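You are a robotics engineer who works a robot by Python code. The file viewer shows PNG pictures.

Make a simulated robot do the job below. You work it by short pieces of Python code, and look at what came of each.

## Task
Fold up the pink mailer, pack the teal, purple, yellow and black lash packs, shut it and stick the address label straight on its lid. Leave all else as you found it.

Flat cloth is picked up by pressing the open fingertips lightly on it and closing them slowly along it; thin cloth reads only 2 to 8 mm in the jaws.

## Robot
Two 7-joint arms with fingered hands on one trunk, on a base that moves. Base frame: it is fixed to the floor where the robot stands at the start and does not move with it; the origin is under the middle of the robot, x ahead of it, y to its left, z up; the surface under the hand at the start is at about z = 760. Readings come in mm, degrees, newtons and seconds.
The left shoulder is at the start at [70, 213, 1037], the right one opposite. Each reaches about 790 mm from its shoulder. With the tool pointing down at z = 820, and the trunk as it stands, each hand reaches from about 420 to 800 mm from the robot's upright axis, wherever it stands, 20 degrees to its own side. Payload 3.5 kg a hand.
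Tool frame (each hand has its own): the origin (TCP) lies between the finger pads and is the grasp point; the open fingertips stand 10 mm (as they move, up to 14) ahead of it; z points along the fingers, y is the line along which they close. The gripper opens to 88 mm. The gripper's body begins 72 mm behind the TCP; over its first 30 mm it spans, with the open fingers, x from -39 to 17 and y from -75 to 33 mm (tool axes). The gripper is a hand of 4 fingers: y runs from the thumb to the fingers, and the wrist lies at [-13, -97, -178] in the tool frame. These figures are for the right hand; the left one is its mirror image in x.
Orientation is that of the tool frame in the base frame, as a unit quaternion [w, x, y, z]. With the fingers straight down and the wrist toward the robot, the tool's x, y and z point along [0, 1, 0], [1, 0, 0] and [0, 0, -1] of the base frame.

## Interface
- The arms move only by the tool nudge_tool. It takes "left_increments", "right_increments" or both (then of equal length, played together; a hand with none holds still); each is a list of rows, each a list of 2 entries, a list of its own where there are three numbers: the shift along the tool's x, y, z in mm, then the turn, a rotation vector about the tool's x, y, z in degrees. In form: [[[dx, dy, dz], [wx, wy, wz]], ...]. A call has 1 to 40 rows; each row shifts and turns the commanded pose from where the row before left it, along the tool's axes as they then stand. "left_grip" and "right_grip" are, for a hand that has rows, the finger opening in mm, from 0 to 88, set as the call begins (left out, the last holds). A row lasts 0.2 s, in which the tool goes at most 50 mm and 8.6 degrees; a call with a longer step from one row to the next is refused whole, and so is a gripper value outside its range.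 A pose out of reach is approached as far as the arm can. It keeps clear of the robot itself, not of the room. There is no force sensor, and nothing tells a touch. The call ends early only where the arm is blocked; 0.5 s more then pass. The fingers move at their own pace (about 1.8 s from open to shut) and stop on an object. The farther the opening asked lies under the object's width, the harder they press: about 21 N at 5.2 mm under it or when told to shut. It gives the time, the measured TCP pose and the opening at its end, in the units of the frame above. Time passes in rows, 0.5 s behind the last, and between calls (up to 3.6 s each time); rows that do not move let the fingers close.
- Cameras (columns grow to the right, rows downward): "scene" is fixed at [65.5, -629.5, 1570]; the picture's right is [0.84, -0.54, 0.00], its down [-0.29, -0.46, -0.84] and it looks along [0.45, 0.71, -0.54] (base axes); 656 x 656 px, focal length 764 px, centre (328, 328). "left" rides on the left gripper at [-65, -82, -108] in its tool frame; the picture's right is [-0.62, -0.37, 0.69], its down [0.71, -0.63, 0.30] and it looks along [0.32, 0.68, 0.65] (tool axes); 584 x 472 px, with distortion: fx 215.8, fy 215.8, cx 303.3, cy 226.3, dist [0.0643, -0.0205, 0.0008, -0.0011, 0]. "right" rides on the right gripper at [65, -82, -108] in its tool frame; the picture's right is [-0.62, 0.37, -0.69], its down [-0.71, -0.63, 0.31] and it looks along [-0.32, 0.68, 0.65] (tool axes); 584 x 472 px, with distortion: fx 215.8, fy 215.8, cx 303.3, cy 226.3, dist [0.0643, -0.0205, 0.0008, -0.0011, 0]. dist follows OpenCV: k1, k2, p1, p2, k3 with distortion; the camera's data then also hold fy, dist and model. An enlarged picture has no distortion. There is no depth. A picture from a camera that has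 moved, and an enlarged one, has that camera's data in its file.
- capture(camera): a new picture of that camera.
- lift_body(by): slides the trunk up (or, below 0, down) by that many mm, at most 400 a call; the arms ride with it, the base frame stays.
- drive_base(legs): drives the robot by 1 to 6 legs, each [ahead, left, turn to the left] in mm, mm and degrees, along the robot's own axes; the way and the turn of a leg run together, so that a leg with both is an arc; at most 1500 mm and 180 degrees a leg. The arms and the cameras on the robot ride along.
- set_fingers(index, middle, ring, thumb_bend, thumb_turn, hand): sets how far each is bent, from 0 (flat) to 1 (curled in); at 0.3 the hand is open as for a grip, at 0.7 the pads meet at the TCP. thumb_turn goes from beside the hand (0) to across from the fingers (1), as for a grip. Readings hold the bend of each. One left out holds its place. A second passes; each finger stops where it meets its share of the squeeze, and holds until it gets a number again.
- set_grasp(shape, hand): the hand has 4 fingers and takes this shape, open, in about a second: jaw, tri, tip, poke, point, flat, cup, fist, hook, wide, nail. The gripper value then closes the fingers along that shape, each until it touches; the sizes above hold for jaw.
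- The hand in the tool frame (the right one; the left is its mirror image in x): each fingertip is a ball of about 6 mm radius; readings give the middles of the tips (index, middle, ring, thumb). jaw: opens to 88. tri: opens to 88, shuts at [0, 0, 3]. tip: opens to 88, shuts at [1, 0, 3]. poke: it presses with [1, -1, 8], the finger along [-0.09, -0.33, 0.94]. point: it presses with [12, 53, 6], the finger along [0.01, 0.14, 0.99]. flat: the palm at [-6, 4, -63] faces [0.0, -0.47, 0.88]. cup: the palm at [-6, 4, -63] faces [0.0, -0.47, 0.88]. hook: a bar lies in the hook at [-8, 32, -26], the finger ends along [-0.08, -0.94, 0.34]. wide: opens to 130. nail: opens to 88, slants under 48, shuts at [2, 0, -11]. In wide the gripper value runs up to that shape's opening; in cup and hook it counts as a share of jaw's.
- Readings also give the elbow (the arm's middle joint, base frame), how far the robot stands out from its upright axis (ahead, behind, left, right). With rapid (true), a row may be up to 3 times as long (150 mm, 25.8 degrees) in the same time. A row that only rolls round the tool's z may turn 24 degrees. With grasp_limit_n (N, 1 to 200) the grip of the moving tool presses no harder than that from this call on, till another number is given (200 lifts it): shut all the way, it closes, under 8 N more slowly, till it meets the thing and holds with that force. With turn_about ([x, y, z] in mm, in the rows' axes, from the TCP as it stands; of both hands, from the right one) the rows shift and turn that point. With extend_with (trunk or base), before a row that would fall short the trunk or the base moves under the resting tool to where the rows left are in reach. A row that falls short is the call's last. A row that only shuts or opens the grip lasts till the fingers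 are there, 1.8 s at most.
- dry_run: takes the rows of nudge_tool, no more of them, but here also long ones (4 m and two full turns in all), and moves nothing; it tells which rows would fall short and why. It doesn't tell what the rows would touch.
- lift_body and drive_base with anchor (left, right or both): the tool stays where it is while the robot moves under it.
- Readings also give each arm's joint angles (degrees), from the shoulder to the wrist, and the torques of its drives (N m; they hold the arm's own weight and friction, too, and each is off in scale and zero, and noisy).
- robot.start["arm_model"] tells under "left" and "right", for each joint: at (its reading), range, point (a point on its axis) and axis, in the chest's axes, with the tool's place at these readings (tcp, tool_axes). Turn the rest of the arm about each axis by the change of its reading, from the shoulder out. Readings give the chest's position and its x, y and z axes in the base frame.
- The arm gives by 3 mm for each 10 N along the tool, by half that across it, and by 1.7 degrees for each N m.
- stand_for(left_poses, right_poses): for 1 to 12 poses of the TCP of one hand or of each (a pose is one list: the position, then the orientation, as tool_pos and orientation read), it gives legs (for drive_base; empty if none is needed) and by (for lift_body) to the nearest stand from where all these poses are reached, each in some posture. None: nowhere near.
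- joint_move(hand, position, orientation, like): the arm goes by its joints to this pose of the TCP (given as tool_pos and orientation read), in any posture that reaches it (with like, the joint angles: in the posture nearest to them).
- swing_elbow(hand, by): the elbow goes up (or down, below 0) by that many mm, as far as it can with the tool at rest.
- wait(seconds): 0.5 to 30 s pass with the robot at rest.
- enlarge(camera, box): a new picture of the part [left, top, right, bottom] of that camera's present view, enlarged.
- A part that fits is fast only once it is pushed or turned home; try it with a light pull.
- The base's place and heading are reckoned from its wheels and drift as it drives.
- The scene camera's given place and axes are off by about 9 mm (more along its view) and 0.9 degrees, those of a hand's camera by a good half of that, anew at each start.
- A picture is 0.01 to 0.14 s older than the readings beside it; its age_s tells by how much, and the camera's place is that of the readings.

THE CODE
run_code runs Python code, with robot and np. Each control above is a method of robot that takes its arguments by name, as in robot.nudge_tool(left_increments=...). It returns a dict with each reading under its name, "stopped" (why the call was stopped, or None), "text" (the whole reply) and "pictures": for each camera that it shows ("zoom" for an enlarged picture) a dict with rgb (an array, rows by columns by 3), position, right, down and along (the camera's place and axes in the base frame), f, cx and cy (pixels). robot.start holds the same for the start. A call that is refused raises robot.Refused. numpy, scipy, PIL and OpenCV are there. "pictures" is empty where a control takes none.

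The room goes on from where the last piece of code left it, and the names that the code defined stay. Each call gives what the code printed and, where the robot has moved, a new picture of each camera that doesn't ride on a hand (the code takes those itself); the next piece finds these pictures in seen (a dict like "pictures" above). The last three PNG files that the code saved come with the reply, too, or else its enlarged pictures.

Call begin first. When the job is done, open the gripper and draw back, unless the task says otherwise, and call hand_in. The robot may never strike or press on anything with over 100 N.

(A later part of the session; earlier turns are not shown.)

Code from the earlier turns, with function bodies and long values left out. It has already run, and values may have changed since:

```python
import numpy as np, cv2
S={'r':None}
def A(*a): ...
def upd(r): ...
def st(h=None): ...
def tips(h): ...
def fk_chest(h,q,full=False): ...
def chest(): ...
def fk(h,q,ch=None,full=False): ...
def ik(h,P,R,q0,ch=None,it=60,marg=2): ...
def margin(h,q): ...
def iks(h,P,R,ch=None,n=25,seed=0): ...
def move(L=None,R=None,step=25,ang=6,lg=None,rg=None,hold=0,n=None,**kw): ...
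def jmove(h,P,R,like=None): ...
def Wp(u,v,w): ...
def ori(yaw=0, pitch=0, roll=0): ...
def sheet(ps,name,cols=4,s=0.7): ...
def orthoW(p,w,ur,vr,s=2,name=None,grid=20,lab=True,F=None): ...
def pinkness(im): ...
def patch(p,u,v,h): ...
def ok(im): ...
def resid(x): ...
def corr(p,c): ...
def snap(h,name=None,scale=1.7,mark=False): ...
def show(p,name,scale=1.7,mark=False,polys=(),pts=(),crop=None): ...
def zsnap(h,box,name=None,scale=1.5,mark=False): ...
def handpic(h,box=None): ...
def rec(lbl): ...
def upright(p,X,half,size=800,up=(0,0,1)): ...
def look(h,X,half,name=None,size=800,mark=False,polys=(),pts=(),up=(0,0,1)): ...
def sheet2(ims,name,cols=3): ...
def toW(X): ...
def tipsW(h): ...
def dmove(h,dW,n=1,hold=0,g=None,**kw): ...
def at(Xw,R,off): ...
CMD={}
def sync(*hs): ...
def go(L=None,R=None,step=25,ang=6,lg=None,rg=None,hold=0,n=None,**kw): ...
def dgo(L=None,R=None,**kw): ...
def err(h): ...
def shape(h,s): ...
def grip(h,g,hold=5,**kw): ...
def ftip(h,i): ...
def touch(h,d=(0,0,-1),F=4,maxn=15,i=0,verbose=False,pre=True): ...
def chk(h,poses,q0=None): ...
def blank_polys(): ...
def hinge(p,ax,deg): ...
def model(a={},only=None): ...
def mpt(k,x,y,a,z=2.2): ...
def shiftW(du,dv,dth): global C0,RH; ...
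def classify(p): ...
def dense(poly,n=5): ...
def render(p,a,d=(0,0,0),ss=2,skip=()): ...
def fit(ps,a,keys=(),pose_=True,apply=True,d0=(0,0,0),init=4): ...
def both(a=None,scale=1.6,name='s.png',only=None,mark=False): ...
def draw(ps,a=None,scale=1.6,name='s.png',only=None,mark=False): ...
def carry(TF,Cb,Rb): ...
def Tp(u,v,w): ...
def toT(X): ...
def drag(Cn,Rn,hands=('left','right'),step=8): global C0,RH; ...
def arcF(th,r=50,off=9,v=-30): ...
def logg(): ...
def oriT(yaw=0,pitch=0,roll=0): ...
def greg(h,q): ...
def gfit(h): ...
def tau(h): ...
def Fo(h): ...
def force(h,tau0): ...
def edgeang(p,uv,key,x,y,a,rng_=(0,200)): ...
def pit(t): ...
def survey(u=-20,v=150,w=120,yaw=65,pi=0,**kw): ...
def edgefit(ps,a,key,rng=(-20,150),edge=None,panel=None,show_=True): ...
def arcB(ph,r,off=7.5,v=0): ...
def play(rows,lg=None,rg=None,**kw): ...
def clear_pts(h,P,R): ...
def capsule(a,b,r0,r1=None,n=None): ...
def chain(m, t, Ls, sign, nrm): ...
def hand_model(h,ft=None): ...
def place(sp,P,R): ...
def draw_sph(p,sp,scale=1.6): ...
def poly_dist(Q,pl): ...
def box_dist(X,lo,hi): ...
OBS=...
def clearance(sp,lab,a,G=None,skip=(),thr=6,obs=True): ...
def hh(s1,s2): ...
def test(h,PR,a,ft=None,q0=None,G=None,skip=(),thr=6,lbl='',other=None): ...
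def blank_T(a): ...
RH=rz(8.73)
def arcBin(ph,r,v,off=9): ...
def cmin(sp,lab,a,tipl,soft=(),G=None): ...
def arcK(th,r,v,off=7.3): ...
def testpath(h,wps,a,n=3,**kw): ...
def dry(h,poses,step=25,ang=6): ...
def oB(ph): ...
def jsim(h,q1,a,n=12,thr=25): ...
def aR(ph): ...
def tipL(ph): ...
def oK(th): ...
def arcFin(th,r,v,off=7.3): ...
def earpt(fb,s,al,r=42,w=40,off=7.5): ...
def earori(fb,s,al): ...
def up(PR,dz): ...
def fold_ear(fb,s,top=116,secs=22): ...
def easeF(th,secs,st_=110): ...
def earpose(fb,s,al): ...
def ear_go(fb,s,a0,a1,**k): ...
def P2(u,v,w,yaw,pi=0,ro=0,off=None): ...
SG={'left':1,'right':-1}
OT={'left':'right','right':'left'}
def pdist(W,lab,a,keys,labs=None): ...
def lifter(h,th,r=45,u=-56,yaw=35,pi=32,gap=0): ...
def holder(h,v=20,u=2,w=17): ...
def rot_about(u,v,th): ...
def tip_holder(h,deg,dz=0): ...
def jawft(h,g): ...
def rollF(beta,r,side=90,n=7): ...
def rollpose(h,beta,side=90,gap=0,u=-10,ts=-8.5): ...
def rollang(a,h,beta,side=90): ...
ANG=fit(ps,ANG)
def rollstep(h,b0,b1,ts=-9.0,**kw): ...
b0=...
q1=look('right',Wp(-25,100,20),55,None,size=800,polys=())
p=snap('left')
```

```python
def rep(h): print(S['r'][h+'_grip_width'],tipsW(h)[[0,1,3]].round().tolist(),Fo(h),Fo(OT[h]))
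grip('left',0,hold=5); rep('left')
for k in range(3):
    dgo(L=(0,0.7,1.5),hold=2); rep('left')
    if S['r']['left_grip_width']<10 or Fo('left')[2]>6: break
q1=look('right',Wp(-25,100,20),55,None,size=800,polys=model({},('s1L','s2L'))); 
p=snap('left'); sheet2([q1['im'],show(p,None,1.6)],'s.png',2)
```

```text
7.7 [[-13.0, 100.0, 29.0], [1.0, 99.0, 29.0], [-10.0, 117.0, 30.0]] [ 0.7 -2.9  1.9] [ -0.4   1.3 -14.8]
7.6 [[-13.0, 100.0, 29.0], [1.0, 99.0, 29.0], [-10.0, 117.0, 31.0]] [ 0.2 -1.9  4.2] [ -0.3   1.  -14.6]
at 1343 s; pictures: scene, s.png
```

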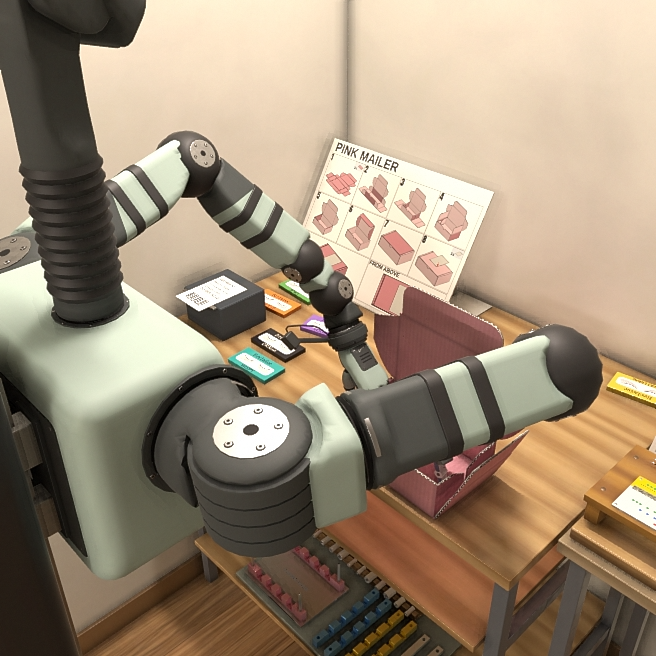

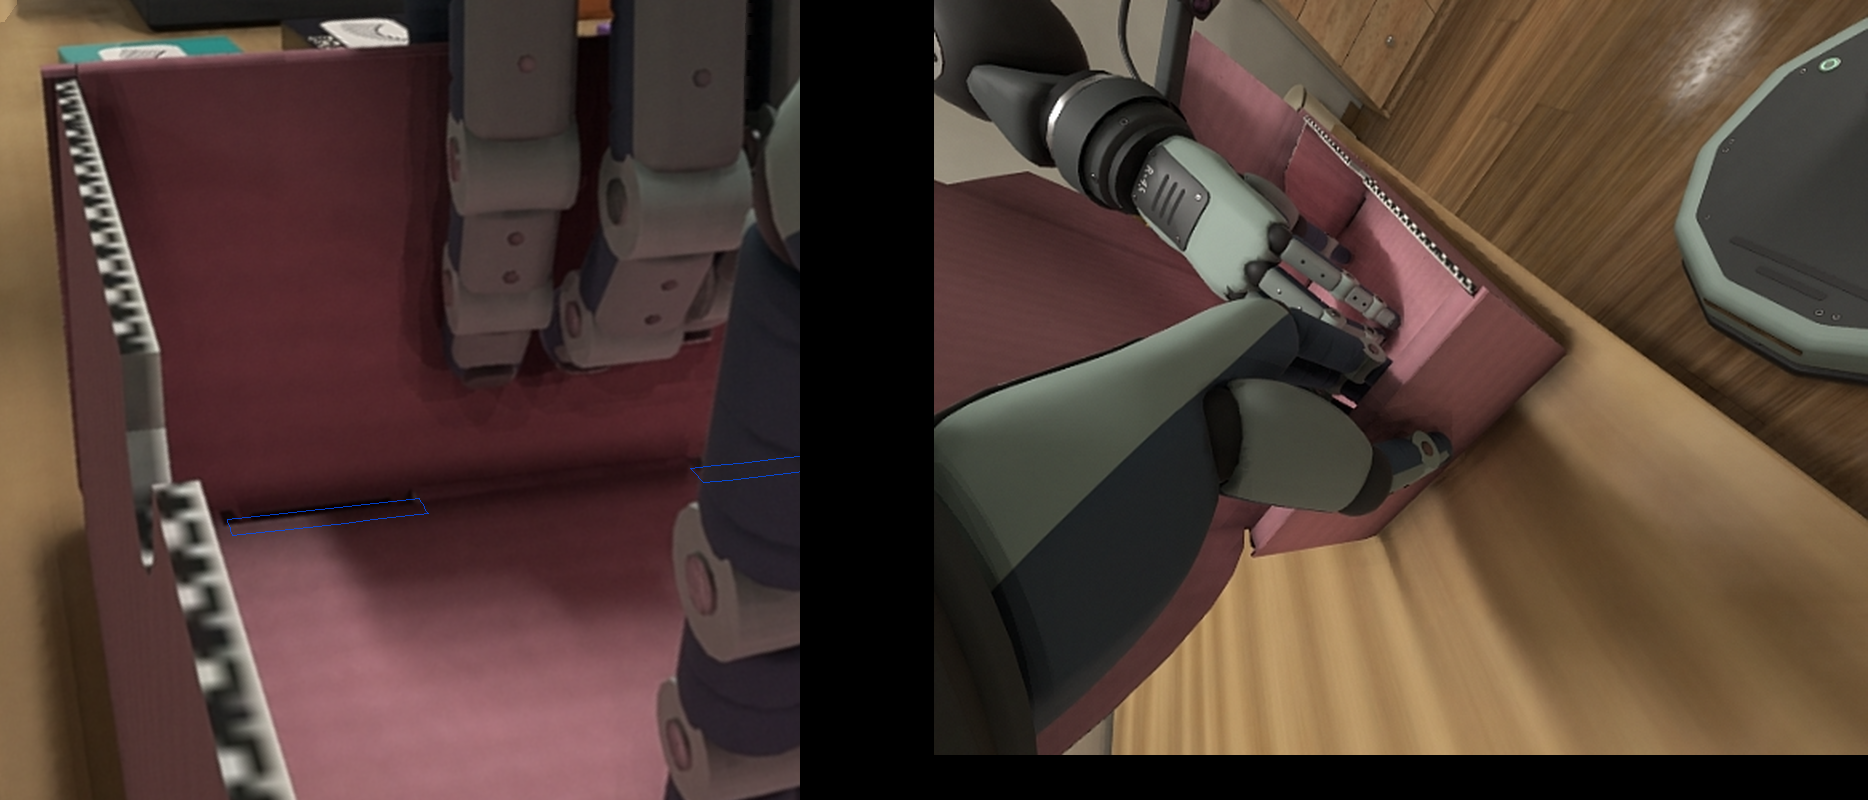

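```python
dgo(L=(0,0,-6),n=3,hold=2); rep('left')
upd(robot.wait(seconds=25)); dgo(L=(0,0,2),hold=1); rep('left')
grip('left',40,hold=4,grasp_limit_n=200)
dgo(L=(0,0,90),step=20,hold=1)
ANG=rollang(ANG,'left',180)
q1=look('right',Wp(-10,100,20),75,None,size=800); 
p=snap('left'); sheet2([q1['im'],show(p,None,1.6,polys=model(ANG))],'s.png',2)
```

```text
7.7 [[-13.0, 99.0, 28.0], [1.0, 99.0, 29.0], [-9.0, 115.0, 30.0]] [ 1.7 -3.6 -4.5] [ -1.1   1.2 -14. ]
7.7 [[-14.0, 98.0, 27.0], [0.0, 98.0, 28.0], [-9.0, 115.0, 30.0]] [ 1.5 -3.2 -0.8] [ -0.7   1.3 -14.7]
at 1373 s; pictures: scene, s.png
```

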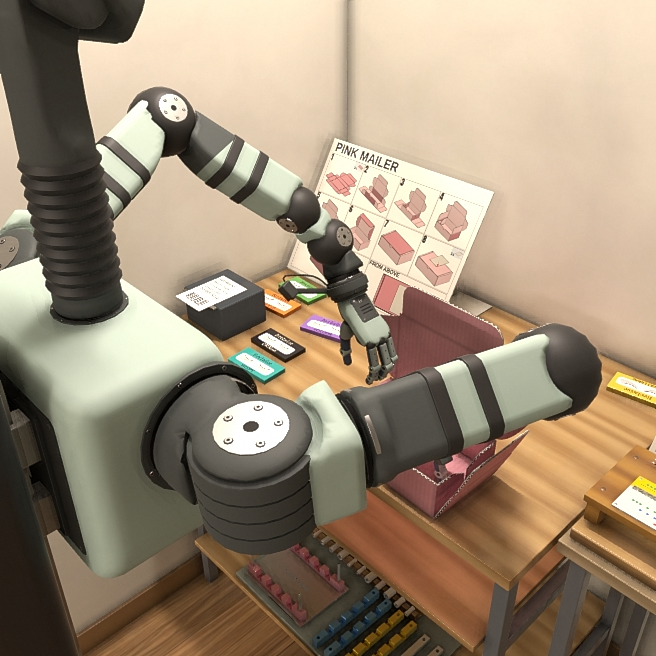

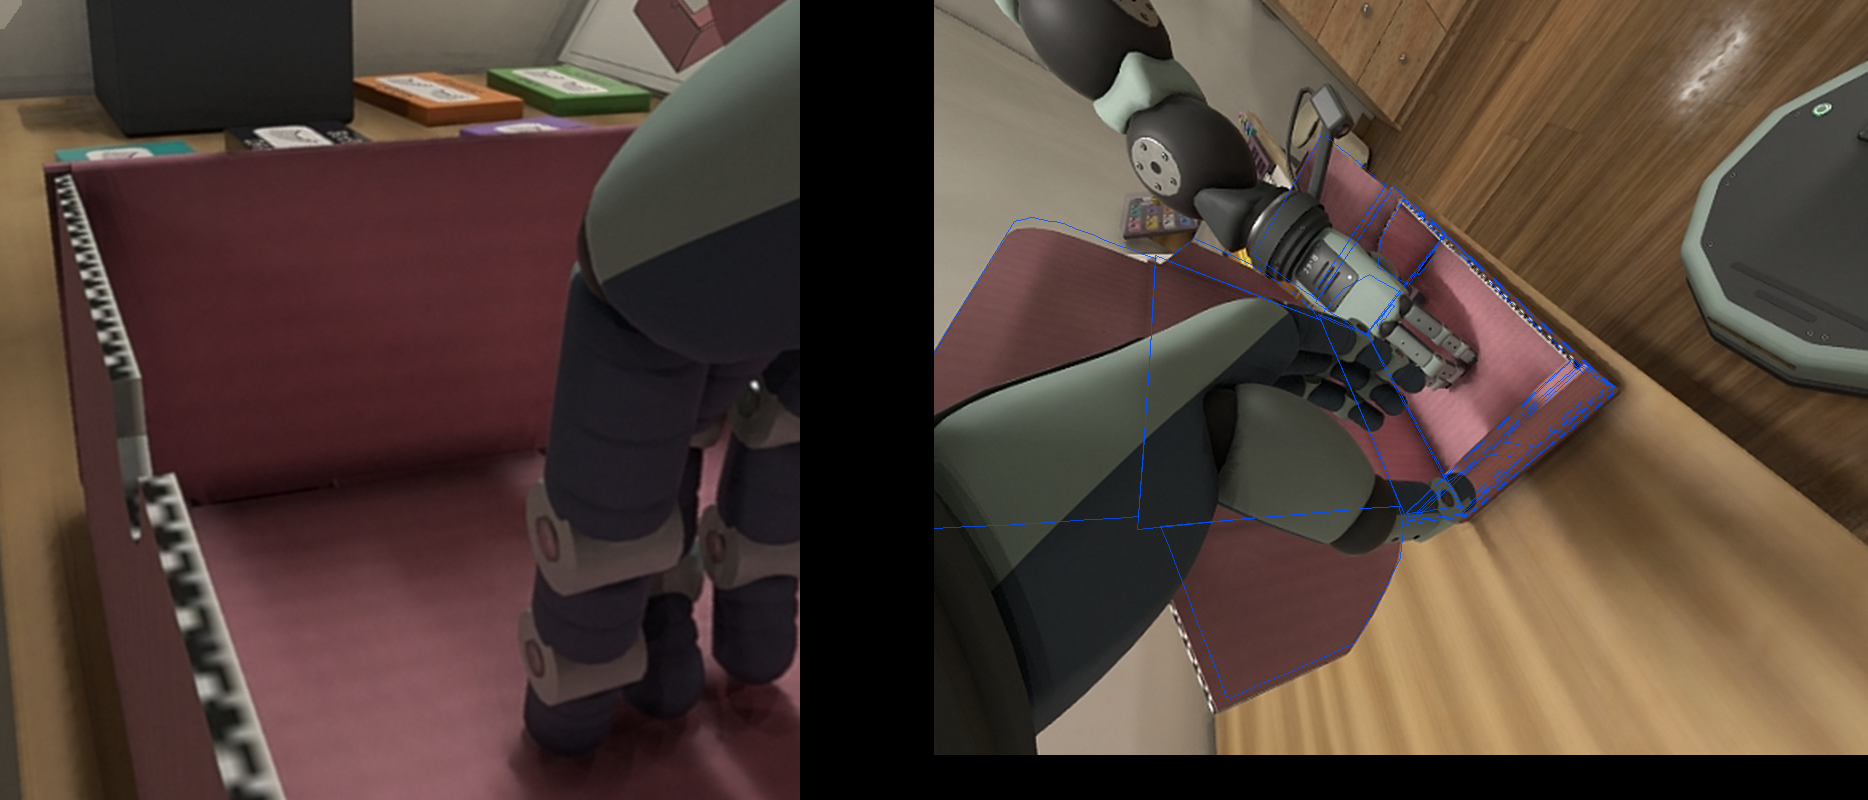

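```python
go(R=[up(CMD['right'],12),up(CMD['right'],175)],step=20)
pr=(Wp(-40,-135,190),ori(80,-2,0)); go(R=pr,hold=1)
ps=[snap('left'),snap('right')]; ANG=fit(ps,ANG,keys=('sideR','back','sideL','lid')); ANG=edgefit(ps,ANG,'front',rng=(75,110)); draw(ps,ANG)
sd0=ANG['sideR']
PR0,g0,_=rollpose('right',0,sd0,14)
rw=[(Wp(-30,-230,185),ori(80,20,0)),(PR0[0]+RH@A(0,-15,25),PR0[1]),PR0]
testpath('right',rw,ANG,n=2,ft=jawft('right',g0),thr=25)
```

```text
fit 7984 -> 6480 d [0.6 0.8 0. ] {'sideR': 67, 'back': 89, 'sideL': 91, 'lid': -1}
C0 [630.6  43.8 760. ] heading 9.33
front 91.0 each [91.5 90.5] [18.8 12.9]
0.5 r e0 m38 [127, 59, 40, 106, 24, -35, -107] {} 
1.0 r e0 m45 [124, 67, 39, 99, 18, -47, -114] {} 
1.5 r e0 m54 [98, 64, 48, 84, -7, -61, -110] {} 
2.0 r e0 m35 [63, 54, 78, 60, -27, -80, -100] {'t1/innerR': 24, 't0/innerR': 24} 
2.5 r e0 m35 [62, 52, 78, 58, -27, -80, -100] {'t0/innerR': 16, 't1/innerR': 16, 't2/innerR': 17, 'f1/innerR': 18, 'f0/innerR': 23, 'f2/innerR': 24} 
3.0 r e0 m36 [60, 50, 79, 56, -27, -79, -101] {'t1/innerR': 10, 'f1/innerR': 10, 't0/innerR': 14, 't2/innerR': 14, 'f2/innerR': 15, 'f0/innerR': 16, 'wrist/wood': 24}
at 1378 s; pictures: scene, s.png
```

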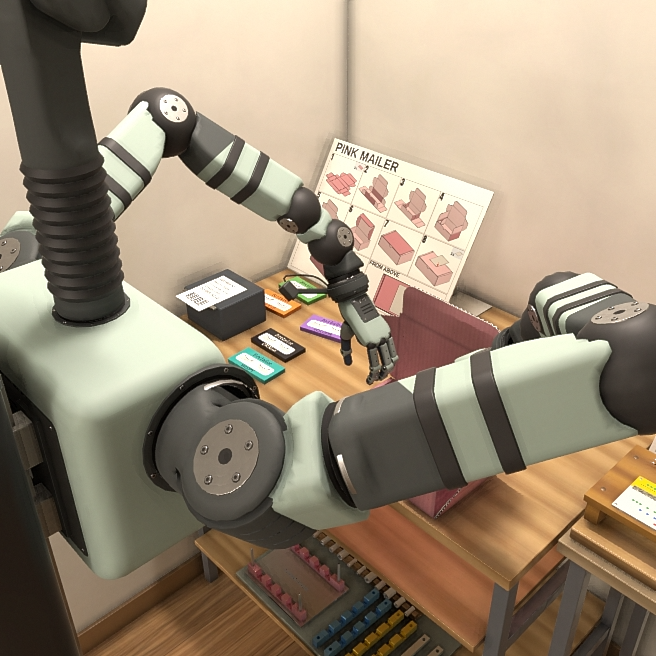

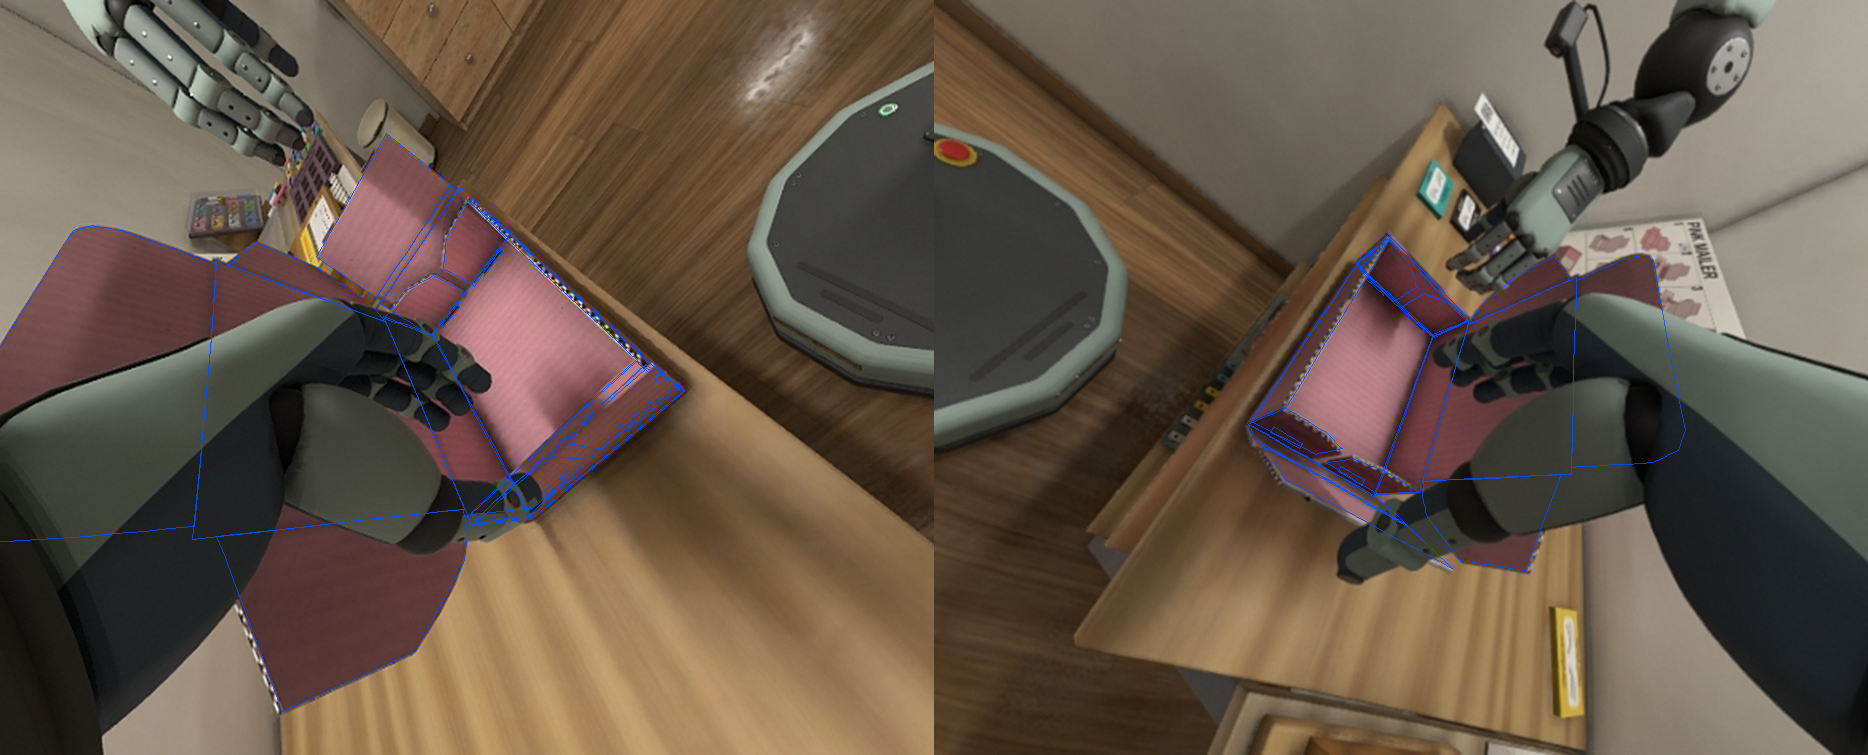

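```python
code='''
def rollpose(h,beta,side=90,gap=0,u=-12,ts=-8.5):
    s=SG[h]; r=np.interp(beta,[0,100,180],[50,50,44]); F=rollF(beta,r,side,7+gap)
    wT=np.interp(beta,[60,90,135,180],[44,42,33,25]); T=A(ts,wT)
    if beta<60:
        F6=rollF(60,50); d=F6-A(ts,44); an=np.arctan2(d[1],d[0])-np.radians((60-beta)*0.2); T=F-np.linalg.norm(d)*A(np.cos(an),np.sin(an))
    d=F-T; g=np.linalg.norm(d)-12; pi=np.degrees(np.arctan2(d[1],d[0])); M=(F+T)/2
    R=ori(-s*90,pi,0)
    return at(A(u,s*(108-M[0]),M[1]),R,(0,0,3)),float(g),pi
def rep(h): print(S['r'][h+'_grip_width'],tipsW(h)[[0,1,3]].round().tolist(),Fo(h),Fo(OT[h]))
'''
open('/workdir/lib21.py','w').write(code); exec(code)
Hh=(Wp(-8,25,17),ori(-90,-5,0))
q,HWs=test('left',Hh,ANG,ft=jawft('left',80),thr=10)
q=None
for be,sd,gap in [(0,sd0,14),(0,sd0,0),(0,90,0),(30,90,0),(60,90,0),(90,90,0),(110,90,0),(135,90,0),(165,90,0)]:
    PR,g,pi=rollpose('right',be,sd,gap); q,W=test('right',PR,rollang(ANG,'right',be,sd),ft=jawft('right',g),q0=q,lbl='b%d s%d g%.0f p%.0f'%(be,sd,g,pi),thr=4,other=HWs)
    print('     wood',round((box_dist(toT(W[:,:3]),*OBS['wood'])-W[:,3]).min()))
```

```text
l e0 m31 [100, 8, 37, 79, 6, -24, -94] {'t1/base': 2, 't0/base': 2, 't1/table': 4, 't0/table': 4, 't2/base': 5, 't2/table': 7, 't3/base': 9} 
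b0 s67 g65 p36 r e0 m48 [82, 55, 56, 71, -15, -67, -111] {} hh 142
     wood 55
b0 s67 g65 p36 r e0 m51 [83, 55, 55, 74, -14, -64, -111] {'t1/innerR': -6, 'f1/innerR': -6, 't2/innerR': -3, 'f0/innerR': -1, 't0/innerR': -1, 'f2/innerR': -1} hh 133
     wood 56
b0 s90 g65 p36 r e0 m58 [87, 53, 54, 80, -13, -57, -110] {'t1/innerR': -1, 'f1/innerR': -1, 't0/innerR': 0, 't2/innerR': 1} hh 100
     wood 71
b30 s90 g65 p42 r e0 m58 [78, 50, 60, 78, -19, -57, -108] {'t1/innerR': 0, 't0/innerR': 0, 't2/innerR': 3} hh 75
     wood 55
b60 s90 g65 p48 r e0 m56 [68, 45, 68, 71, -25, -59, -106] {'t1/innerR': 0, 't0/innerR': 0, 't3/sideR': 1, 't2/innerR': 3} hh 48
     wood 24
b90 s90 g60 p28 r e0 m61 [88, 43, 49, 83, -11, -43, -110] {'t1/innerR': 0, 't0/innerR': 0, 't3/sideR': 1, 't2/innerR': 3} hh 24
     wood 64
b110 s90 g54 p17 r e0 m58 [95, 39, 44, 86, -3, -36, -111] {'t1/innerR': 0, 't0/innerR': 0, 't3/sideR': 1, 't2/innerR': 3} hh 15
     wood 83
b135 s90 g41 p6 r e0 m56 [100, 33, 40, 88, 5, -29, -109] {'t1/innerR': 0, 't0/innerR': 0, 't3/sideR': 1, 't2/innerR': 3} hh 10
     wood 105
b165 s90 g22 p-7 r e0 m48 [104, 25, 37, 89, 14, -24, -106] {'t3/sideR': 0, 't1/innerR': 0, 't0/innerR': 0, 't2/innerR': 2} hh 15
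     wood 121
at 1378 s; pictures: none, as the robot has not moved
```

```python
code=code.replace('if beta<60:','if beta<75:').replace('F6=rollF(60,50); d=F6-A(ts,44)','F6=rollF(75,50); d=F6-A(ts,43)').replace('(60-beta)*0.2','0')
open('/workdir/lib21.py','w').write(code); exec(code)
for be in (0,30,60,75):
    PR,g,pi=rollpose('right',be); W=place(hand_model('right',jawft('right',g))[0],*PR); print(be,round(g),round(pi),'wood',round((box_dist(toT(W[:,:3]),*OBS['wood'])-W[:,3]).min()))
Hh=(Wp(-8,30,17),ori(-90,-5,0))
PR0,g0,_=rollpose('right',0,sd0,16)
rw=[(Wp(-30,-230,185),ori(80,20,0)),(PR0[0]+RH@A(0,-15,25),PR0[1]),PR0]
testpath('left',[up(Hh,105),Hh],ANG,n=2,ft=jawft('left',80),thr=8)
go(R=rw[:2],rg=round(g0,1)); go(R=rw[2],step=12)
go(L=up(Hh,105),lg=80,hold=3); go(L=up(Hh,15)); go(L=Hh,step=8,hold=1)
touch('left',F=15,i=1); print(tipsW('left'))
ps=both(ANG)
```

```text
0 63 38 wood 67
30 63 38 wood 65
60 63 38 wood 54
75 63 38 wood 44
0.5 l e0 m40 [116, 17, 37, 91, 9, -31, -92] {} 
1.0 l e0 m35 [115, 12, 40, 88, 10, -30, -89] {} 
1.5 l e0 m33 [108, 10, 38, 85, 7, -26, -92] {} 
2.0 l e0 m31 [100, 8, 36, 79, 5, -24, -94] {'t1/base': 2, 't0/base': 2, 't1/table': 4, 't0/table': 4, 't2/base': 5, 't2/table': 7} 
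touch left tip [  5.1 -15.5   9.6] F [  2.6  -1.6 -15.8] err [ 3.4 -0.6  9. ]
[[ -9.6 -16.2   9.1]
 [  5.1 -15.5   9.6]
 [ 18.7 -16.4  12.8]
 [ -4.1  76.   15.6]]
at 1391 s; pictures: scene, s.png
```

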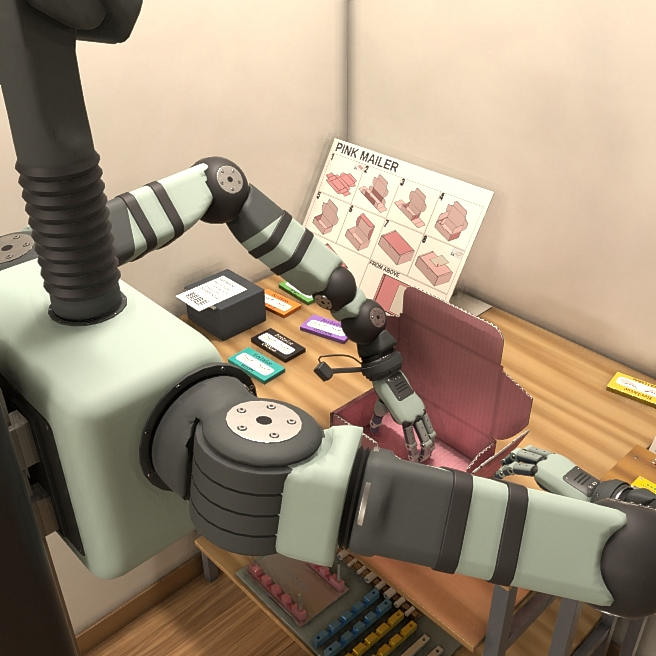

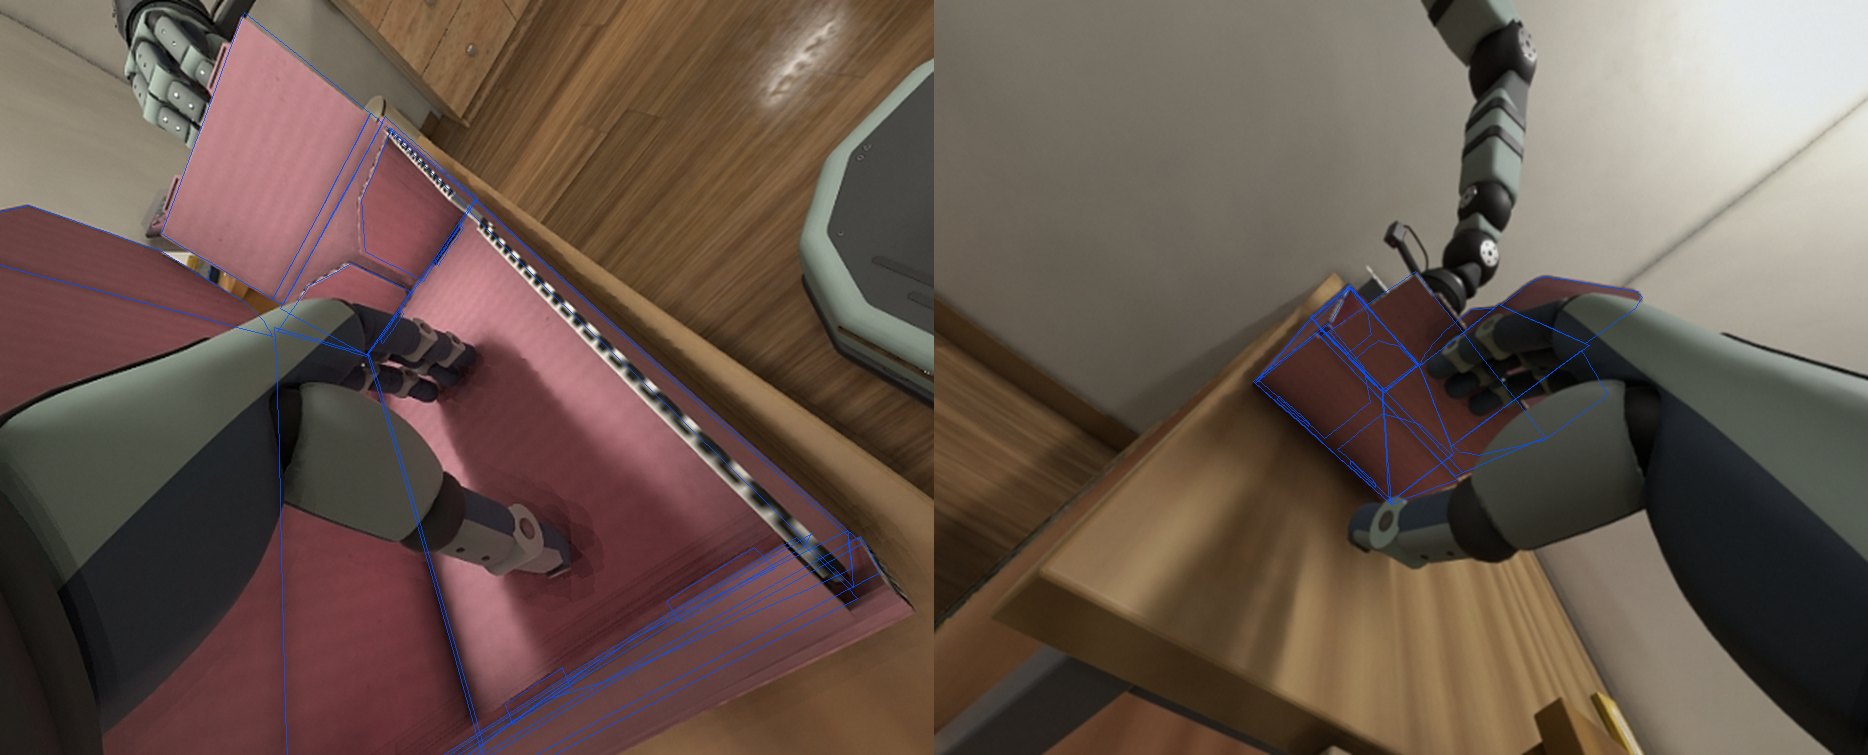

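```python
tip_holder('left',3.2,1)
h='right'
path=[rollpose(h,0,sd,gap)[0] for sd,gap in ((sd0,3),(79,0),(90,0))]
go(R=path,step=6,hold=1); print(tipsW(h)[1],Fo(h),Fo(OT[h]))
for be in (15,30,45,60,75):
    go(R=rollpose(h,be)[0],step=5,hold=1); print(be,tipsW(h)[[1,3]].round().tolist(),Fo(h),Fo(OT[h]))
b0=75
for b1 in (92,108,118):
    rollstep(h,b0,b1,ts=-9.3); b0=b1
ps=both(rollang(ANG,h,b0))
```

```text
holder [  3.3  -4.4 -21.9] [ 9.3  9.8 13.2 10.8] (array([ 3.4,  0.2, 10.2]), array([-1.9, -0.8,  0.1]))
[  -2.5 -115.1  121. ] [-0.1  1.  -0.1] [  4.1  -5.  -22.7]
15 [[-2.0, -99.0, 120.0], [-11.0, -159.0, 75.0]] [-0.2  1.4 -0.3] [  3.3  -4.2 -21.6]
30 [[-4.0, -87.0, 119.0], [-13.0, -146.0, 73.0]] [-0.4  3.1 -1.4] [  3.3  -3.5 -21. ]
45 [[-4.0, -76.0, 110.0], [-13.0, -135.0, 65.0]] [ 0.7  2.7 -1.7] [  3.1  -2.7 -20.3]
60 [[-4.0, -65.0, 100.0], [-13.0, -125.0, 55.0]] [ 0.3  2.8 -2. ] [  3.4  -3.  -20.9]
75 [[-3.0, -56.0, 91.0], [-13.0, -117.0, 44.0]] [-0.5  1.2 -2.4] [  3.4  -3.3 -20.9]
92 g 60/61.8 [[-5.0, -50.0, 76.0], [-14.0, -117.0, 43.0]] [-0.3  0.6 -1.5] [  3.2  -2.8 -20.9]
108 g 55/41.2 [[-4.0, -62.0, 58.0], [-12.0, -113.0, 41.0]] [-0.2  6.  -1.3] [  2.9  -1.9 -21.4]
118 g 51/49.9 [[-2.0, -56.0, 53.0], [-11.0, -118.0, 38.0]] [ 0.1  1.7 -2.7] [  2.8  -1.9 -20.6]
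at 1406 s; pictures: scene, s.png
```

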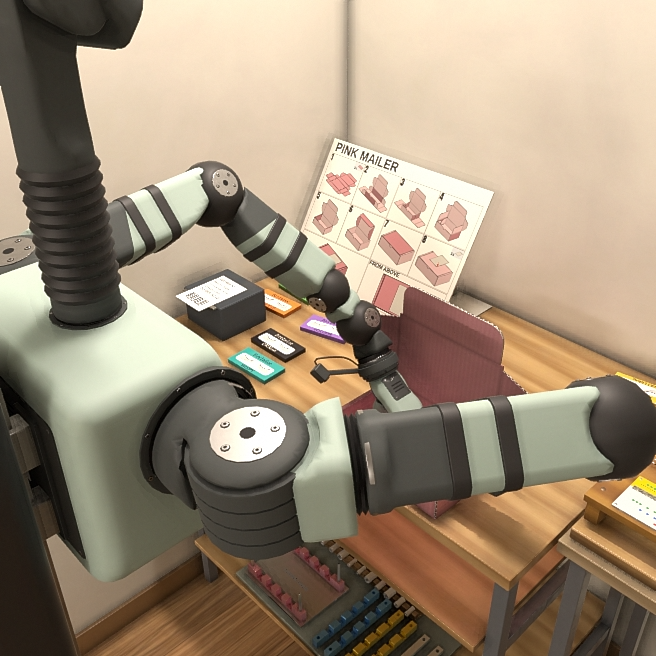

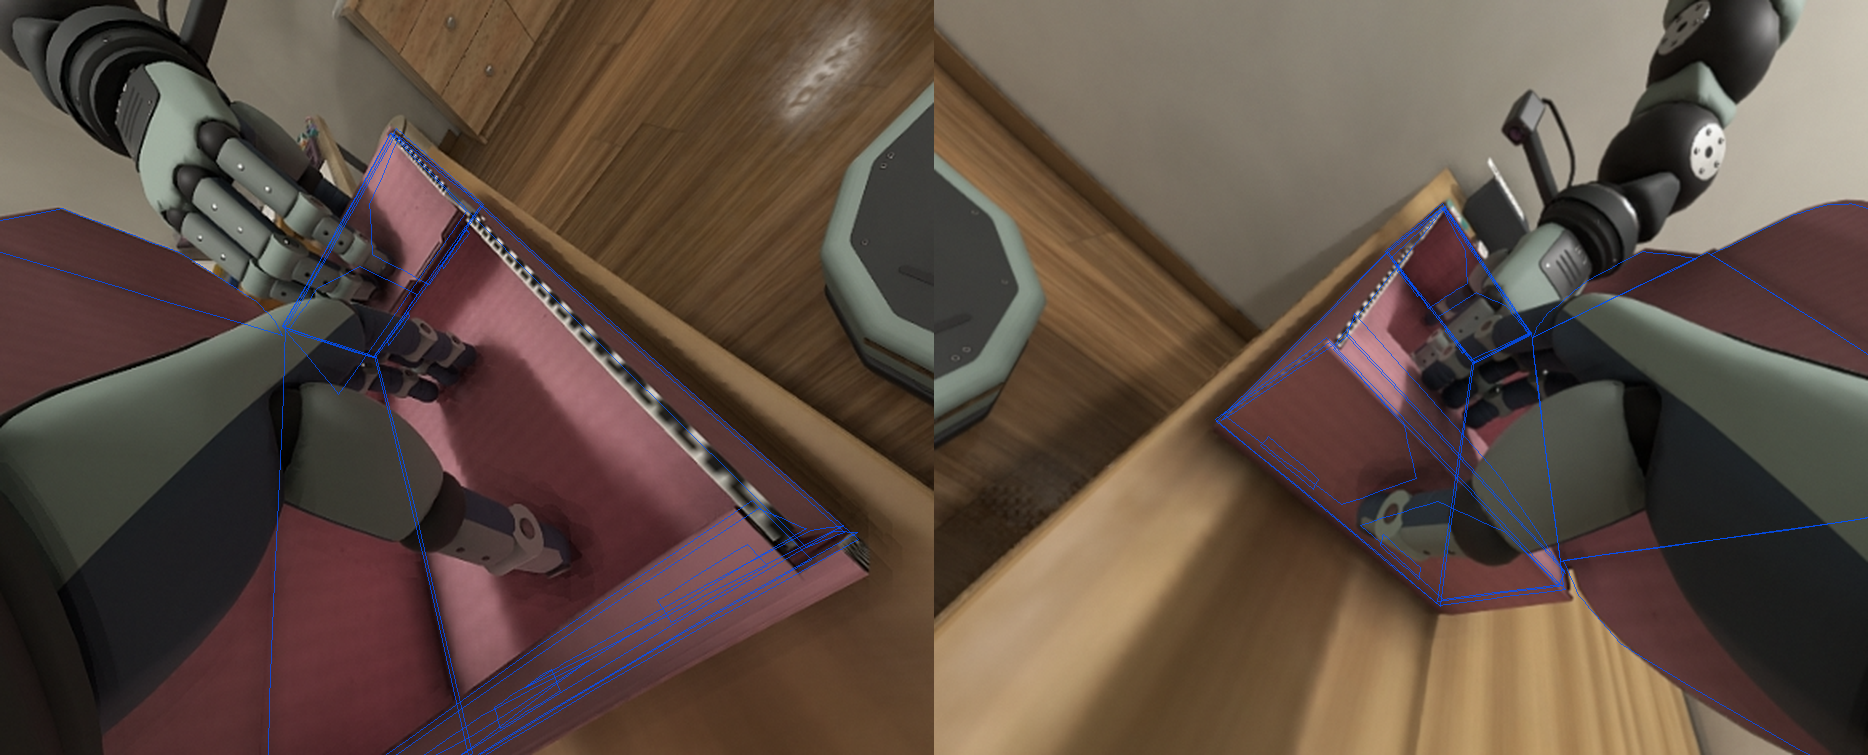

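```python
q1=look('right',Wp(-20,100,25),65,None,size=900,polys=model({},('s1L','s2L')));
q2=look('left',Wp(-40,95,25),60,None,size=900,polys=model({},('s1L','s2L')),up=RH@A(0,-1,0));
sheet2([q1['im'],q2['im']],'s.png',2)
```

```text
at 1406 s; pictures: s.png
```

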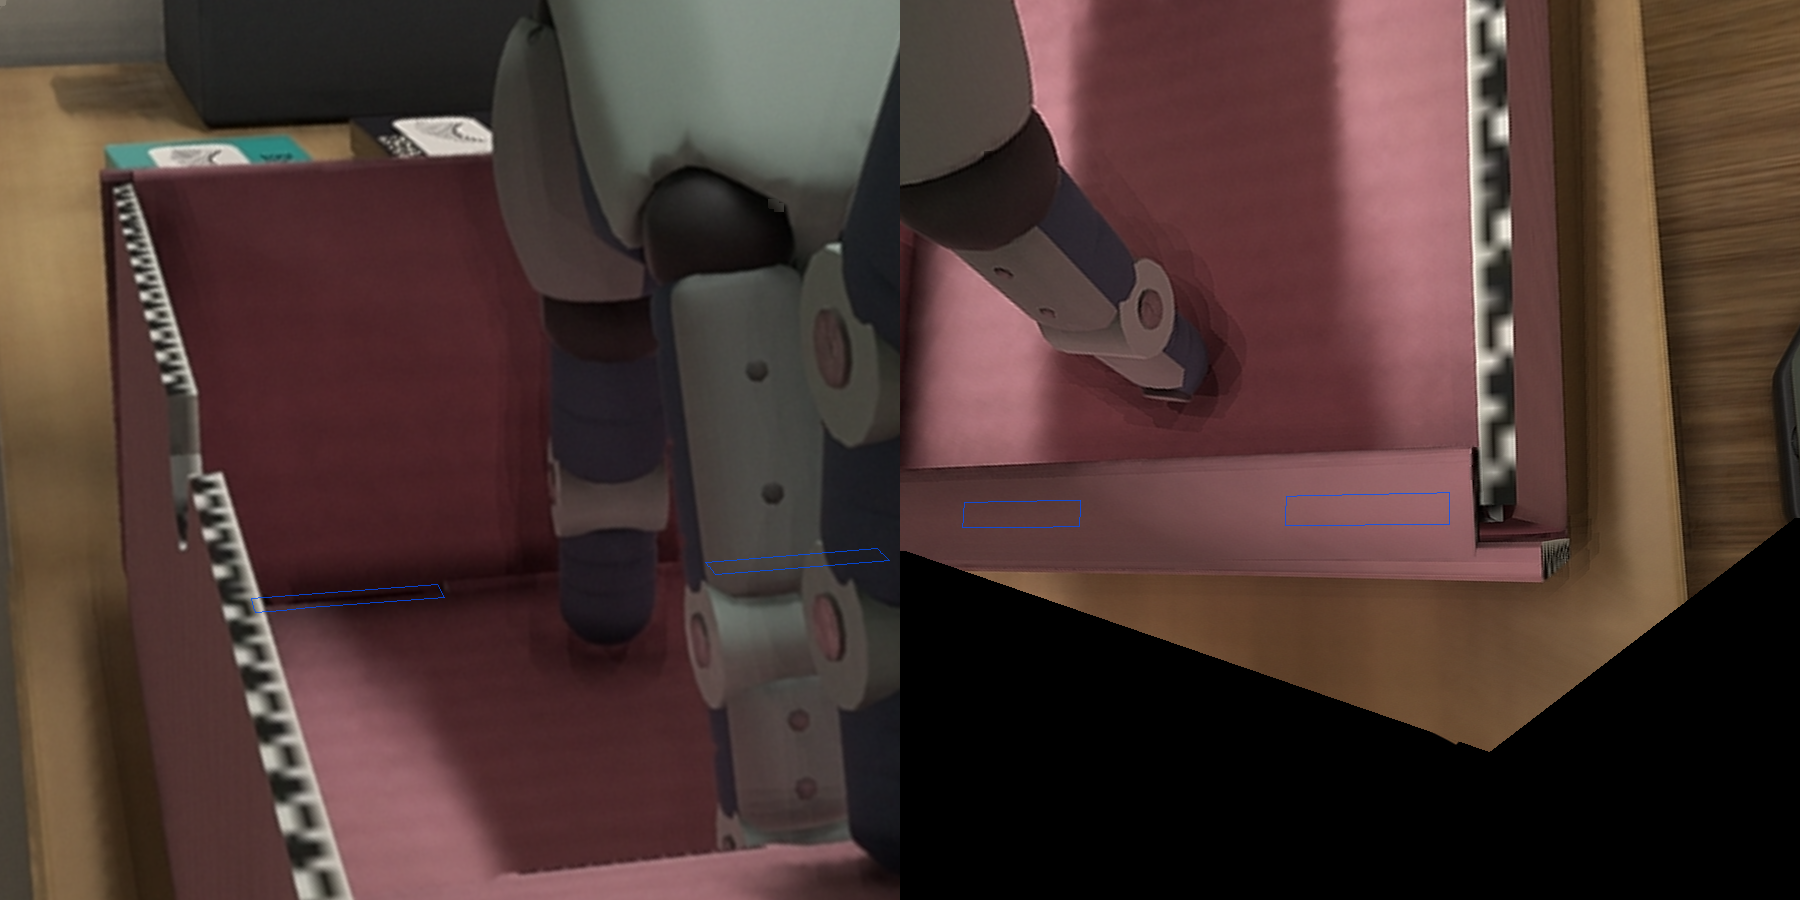

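```python
h='right'
for b1 in (127,135,143,150,157,164):
    rollstep(h,b0,b1); b0=b1
PR,g,_=rollpose(h,180,ts=-8.0); go(R=up(PR,5.5),step=3,ang=3,rg=10,hold=3); rep(h)
grip(h,0,hold=6); rep(h)
for k in range(3):
    if S['r'][h+'_grip_width']<10 or Fo(h)[2]>5: break
    dgo(R=(0,-0.5,1.5),hold=3); rep(h)
q1=look('left',Wp(-25,-100,20),55,None,size=800,polys=model({},('s1R','s2R'))); 
p=snap('right'); sheet2([q1['im'],show(p,None,1.6)],'s.png',2)
```

```text
127 g 46/46.7 [[-5.0, -56.0, 47.0], [-13.0, -115.0, 38.0]] [ 0.   0.8 -2.5] [  2.9  -1.6 -19.9]
135 g 42/39.5 [[-3.0, -64.0, 41.0], [-12.0, -114.0, 37.0]] [ 0.2  1.1 -1.8] [  2.3  -1.4 -20.5]
143 g 37/33.6 [[-3.0, -68.0, 36.0], [-11.0, -116.0, 34.0]] [ 1.3  0.1 -4. ] [  2.2  -1.9 -20.5]
150 g 32/30.0 [[-4.0, -71.0, 31.0], [-12.0, -113.0, 33.0]] [ 0.5  1.2 -2.9] [  2.3  -1.3 -20.3]
157 g 28/27.2 [[-2.0, -79.0, 27.0], [-11.0, -114.0, 31.0]] [ 0.   2.6 -1.5] [  2.5  -1.3 -20.2]
164 g 23/24.1 [[-3.0, -80.0, 26.0], [-11.0, -114.0, 31.0]] [-0.9  0.5 -3. ] [  2.2  -1.1 -19.7]
20.0 [[-17.0, -87.0, 27.0], [-3.0, -87.0, 26.0], [-12.0, -116.0, 33.0]] [-1.6 -3.3 -0.6] [  2.    0.7 -18.8]
19.8 [[-18.0, -89.0, 27.0], [-3.0, -87.0, 27.0], [-12.0, -117.0, 33.0]] [-2.  -2.5  0.5] [  1.6   2.7 -19.7]
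18.7 [[-18.0, -91.0, 28.0], [-4.0, -88.0, 27.0], [-13.0, -116.0, 32.0]] [-1.6 -0.2  4.3] [  1.1   3.8 -18.3]
11.2 [[-18.0, -97.0, 28.0], [-5.0, -96.0, 28.0], [-14.0, -114.0, 33.0]] [-1.5  2.7  6.6] [  2.    2.3 -20.5]
at 1418 s; pictures: scene, s.png
```

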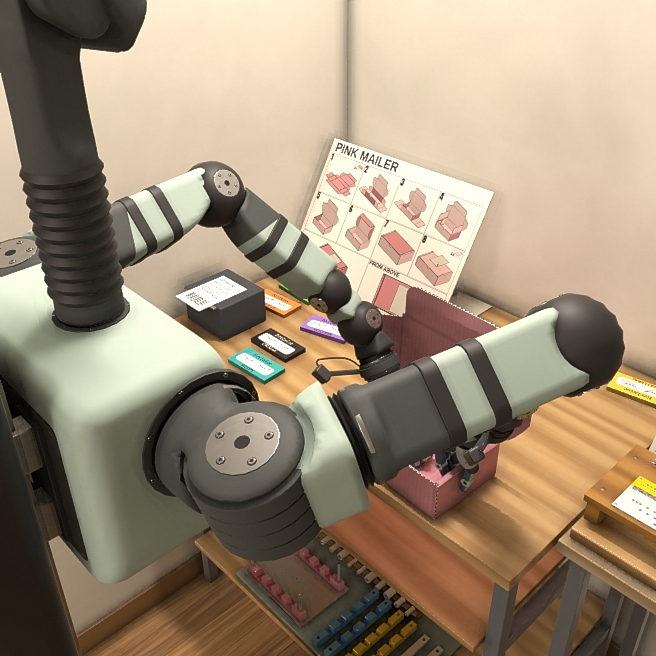

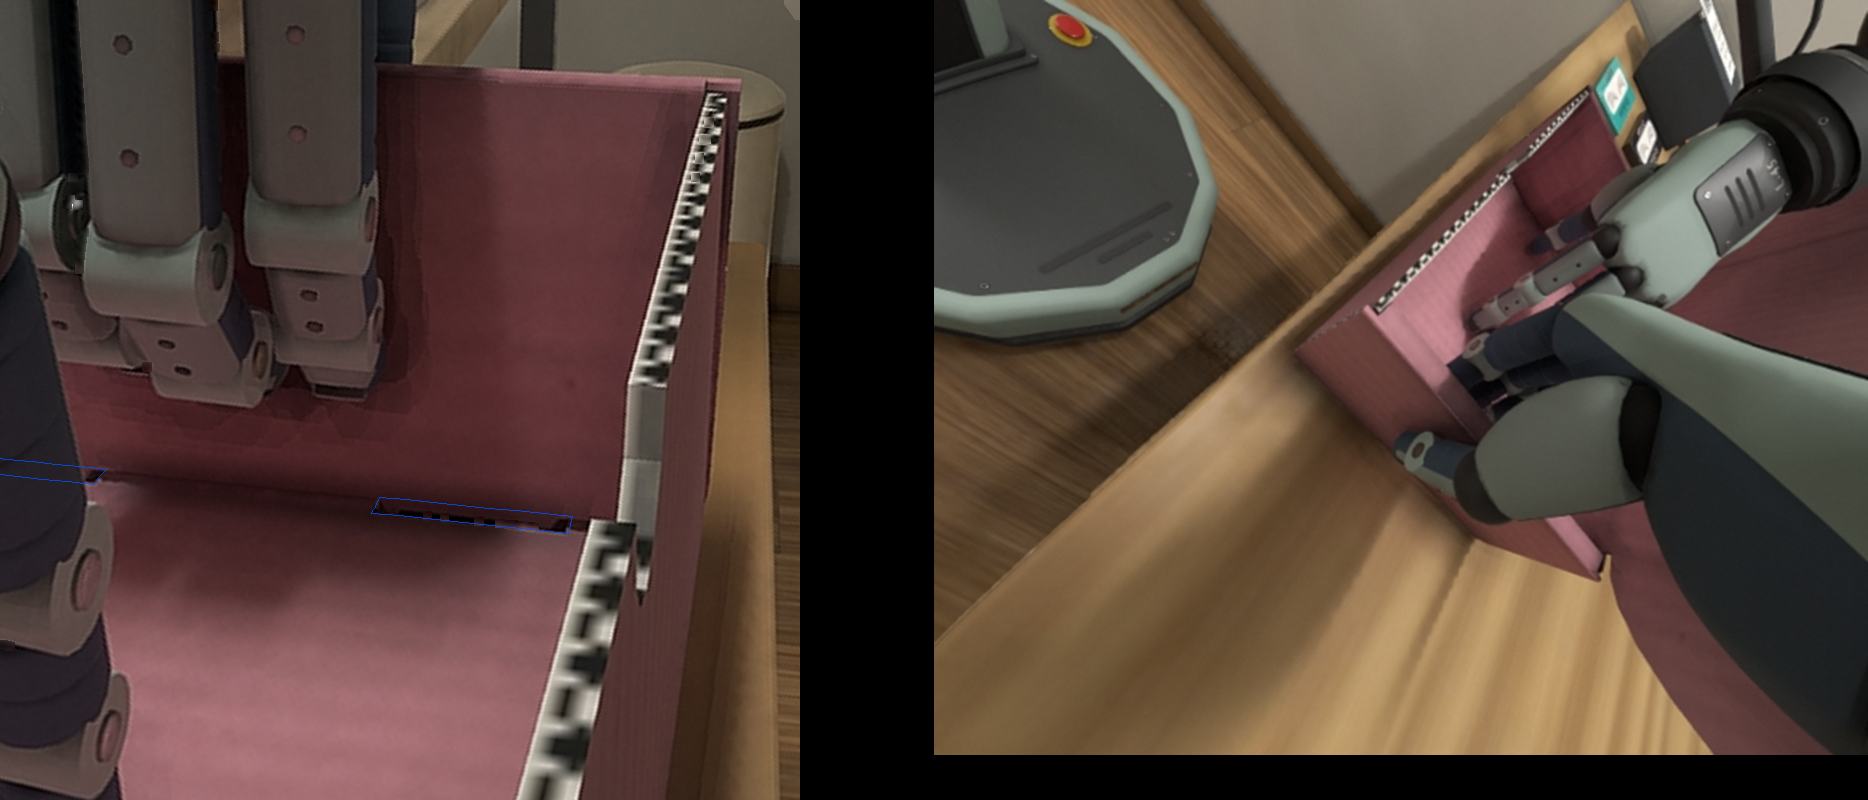

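```python
dgo(R=(0,0,-7),n=3,hold=3); rep('right')
upd(robot.wait(seconds=25)); rep('right'); dgo(R=(0,0,2),hold=1)
grip('right',40,hold=4)
dgo(R=(0,0,100),step=20,hold=1)
ANG=rollang(ANG,'right',180)
q1=look('left',Wp(-10,-100,20),75,None,size=800)
go(L=[up(CMD['left'],12),up(CMD['left'],110)],step=20)
survey(u=-45,v=120,w=135,yaw=65,pi=-8)
ps=[snap('left'),snap('right')]; ANG=fit(ps,ANG,keys=('back','lid')); ANG=edgefit(ps,ANG,'front',rng=(75,110)); draw(ps,ANG)
q2=look('right',Wp(0,100,20),75,None,size=800); q3=look('left',Wp(0,-100,20),75,None,size=800)
sheet2([q2['im'],q3['im']],'l.png',2)
```

```text
9.1 [[-18.0, -97.0, 28.0], [-3.0, -97.0, 28.0], [-13.0, -113.0, 31.0]] [ 1.4  5.2 -9.8] [  1.    2.  -18.5]
9.1 [[-18.0, -97.0, 28.0], [-3.0, -97.0, 28.0], [-12.0, -113.0, 32.0]] [  1.9   5.8 -10.1] [  1.3   1.3 -17.6]
fit 11604 -> 10932 d [ 0.7 -2.  -0.1] {'back': 88, 'lid': 2}
C0 [631.6  42.  760. ] heading 9.22
front 91.5 each [92.5 91. ] [13.5 13.4]
at 1454 s; pictures: scene, s.png, l.png
```

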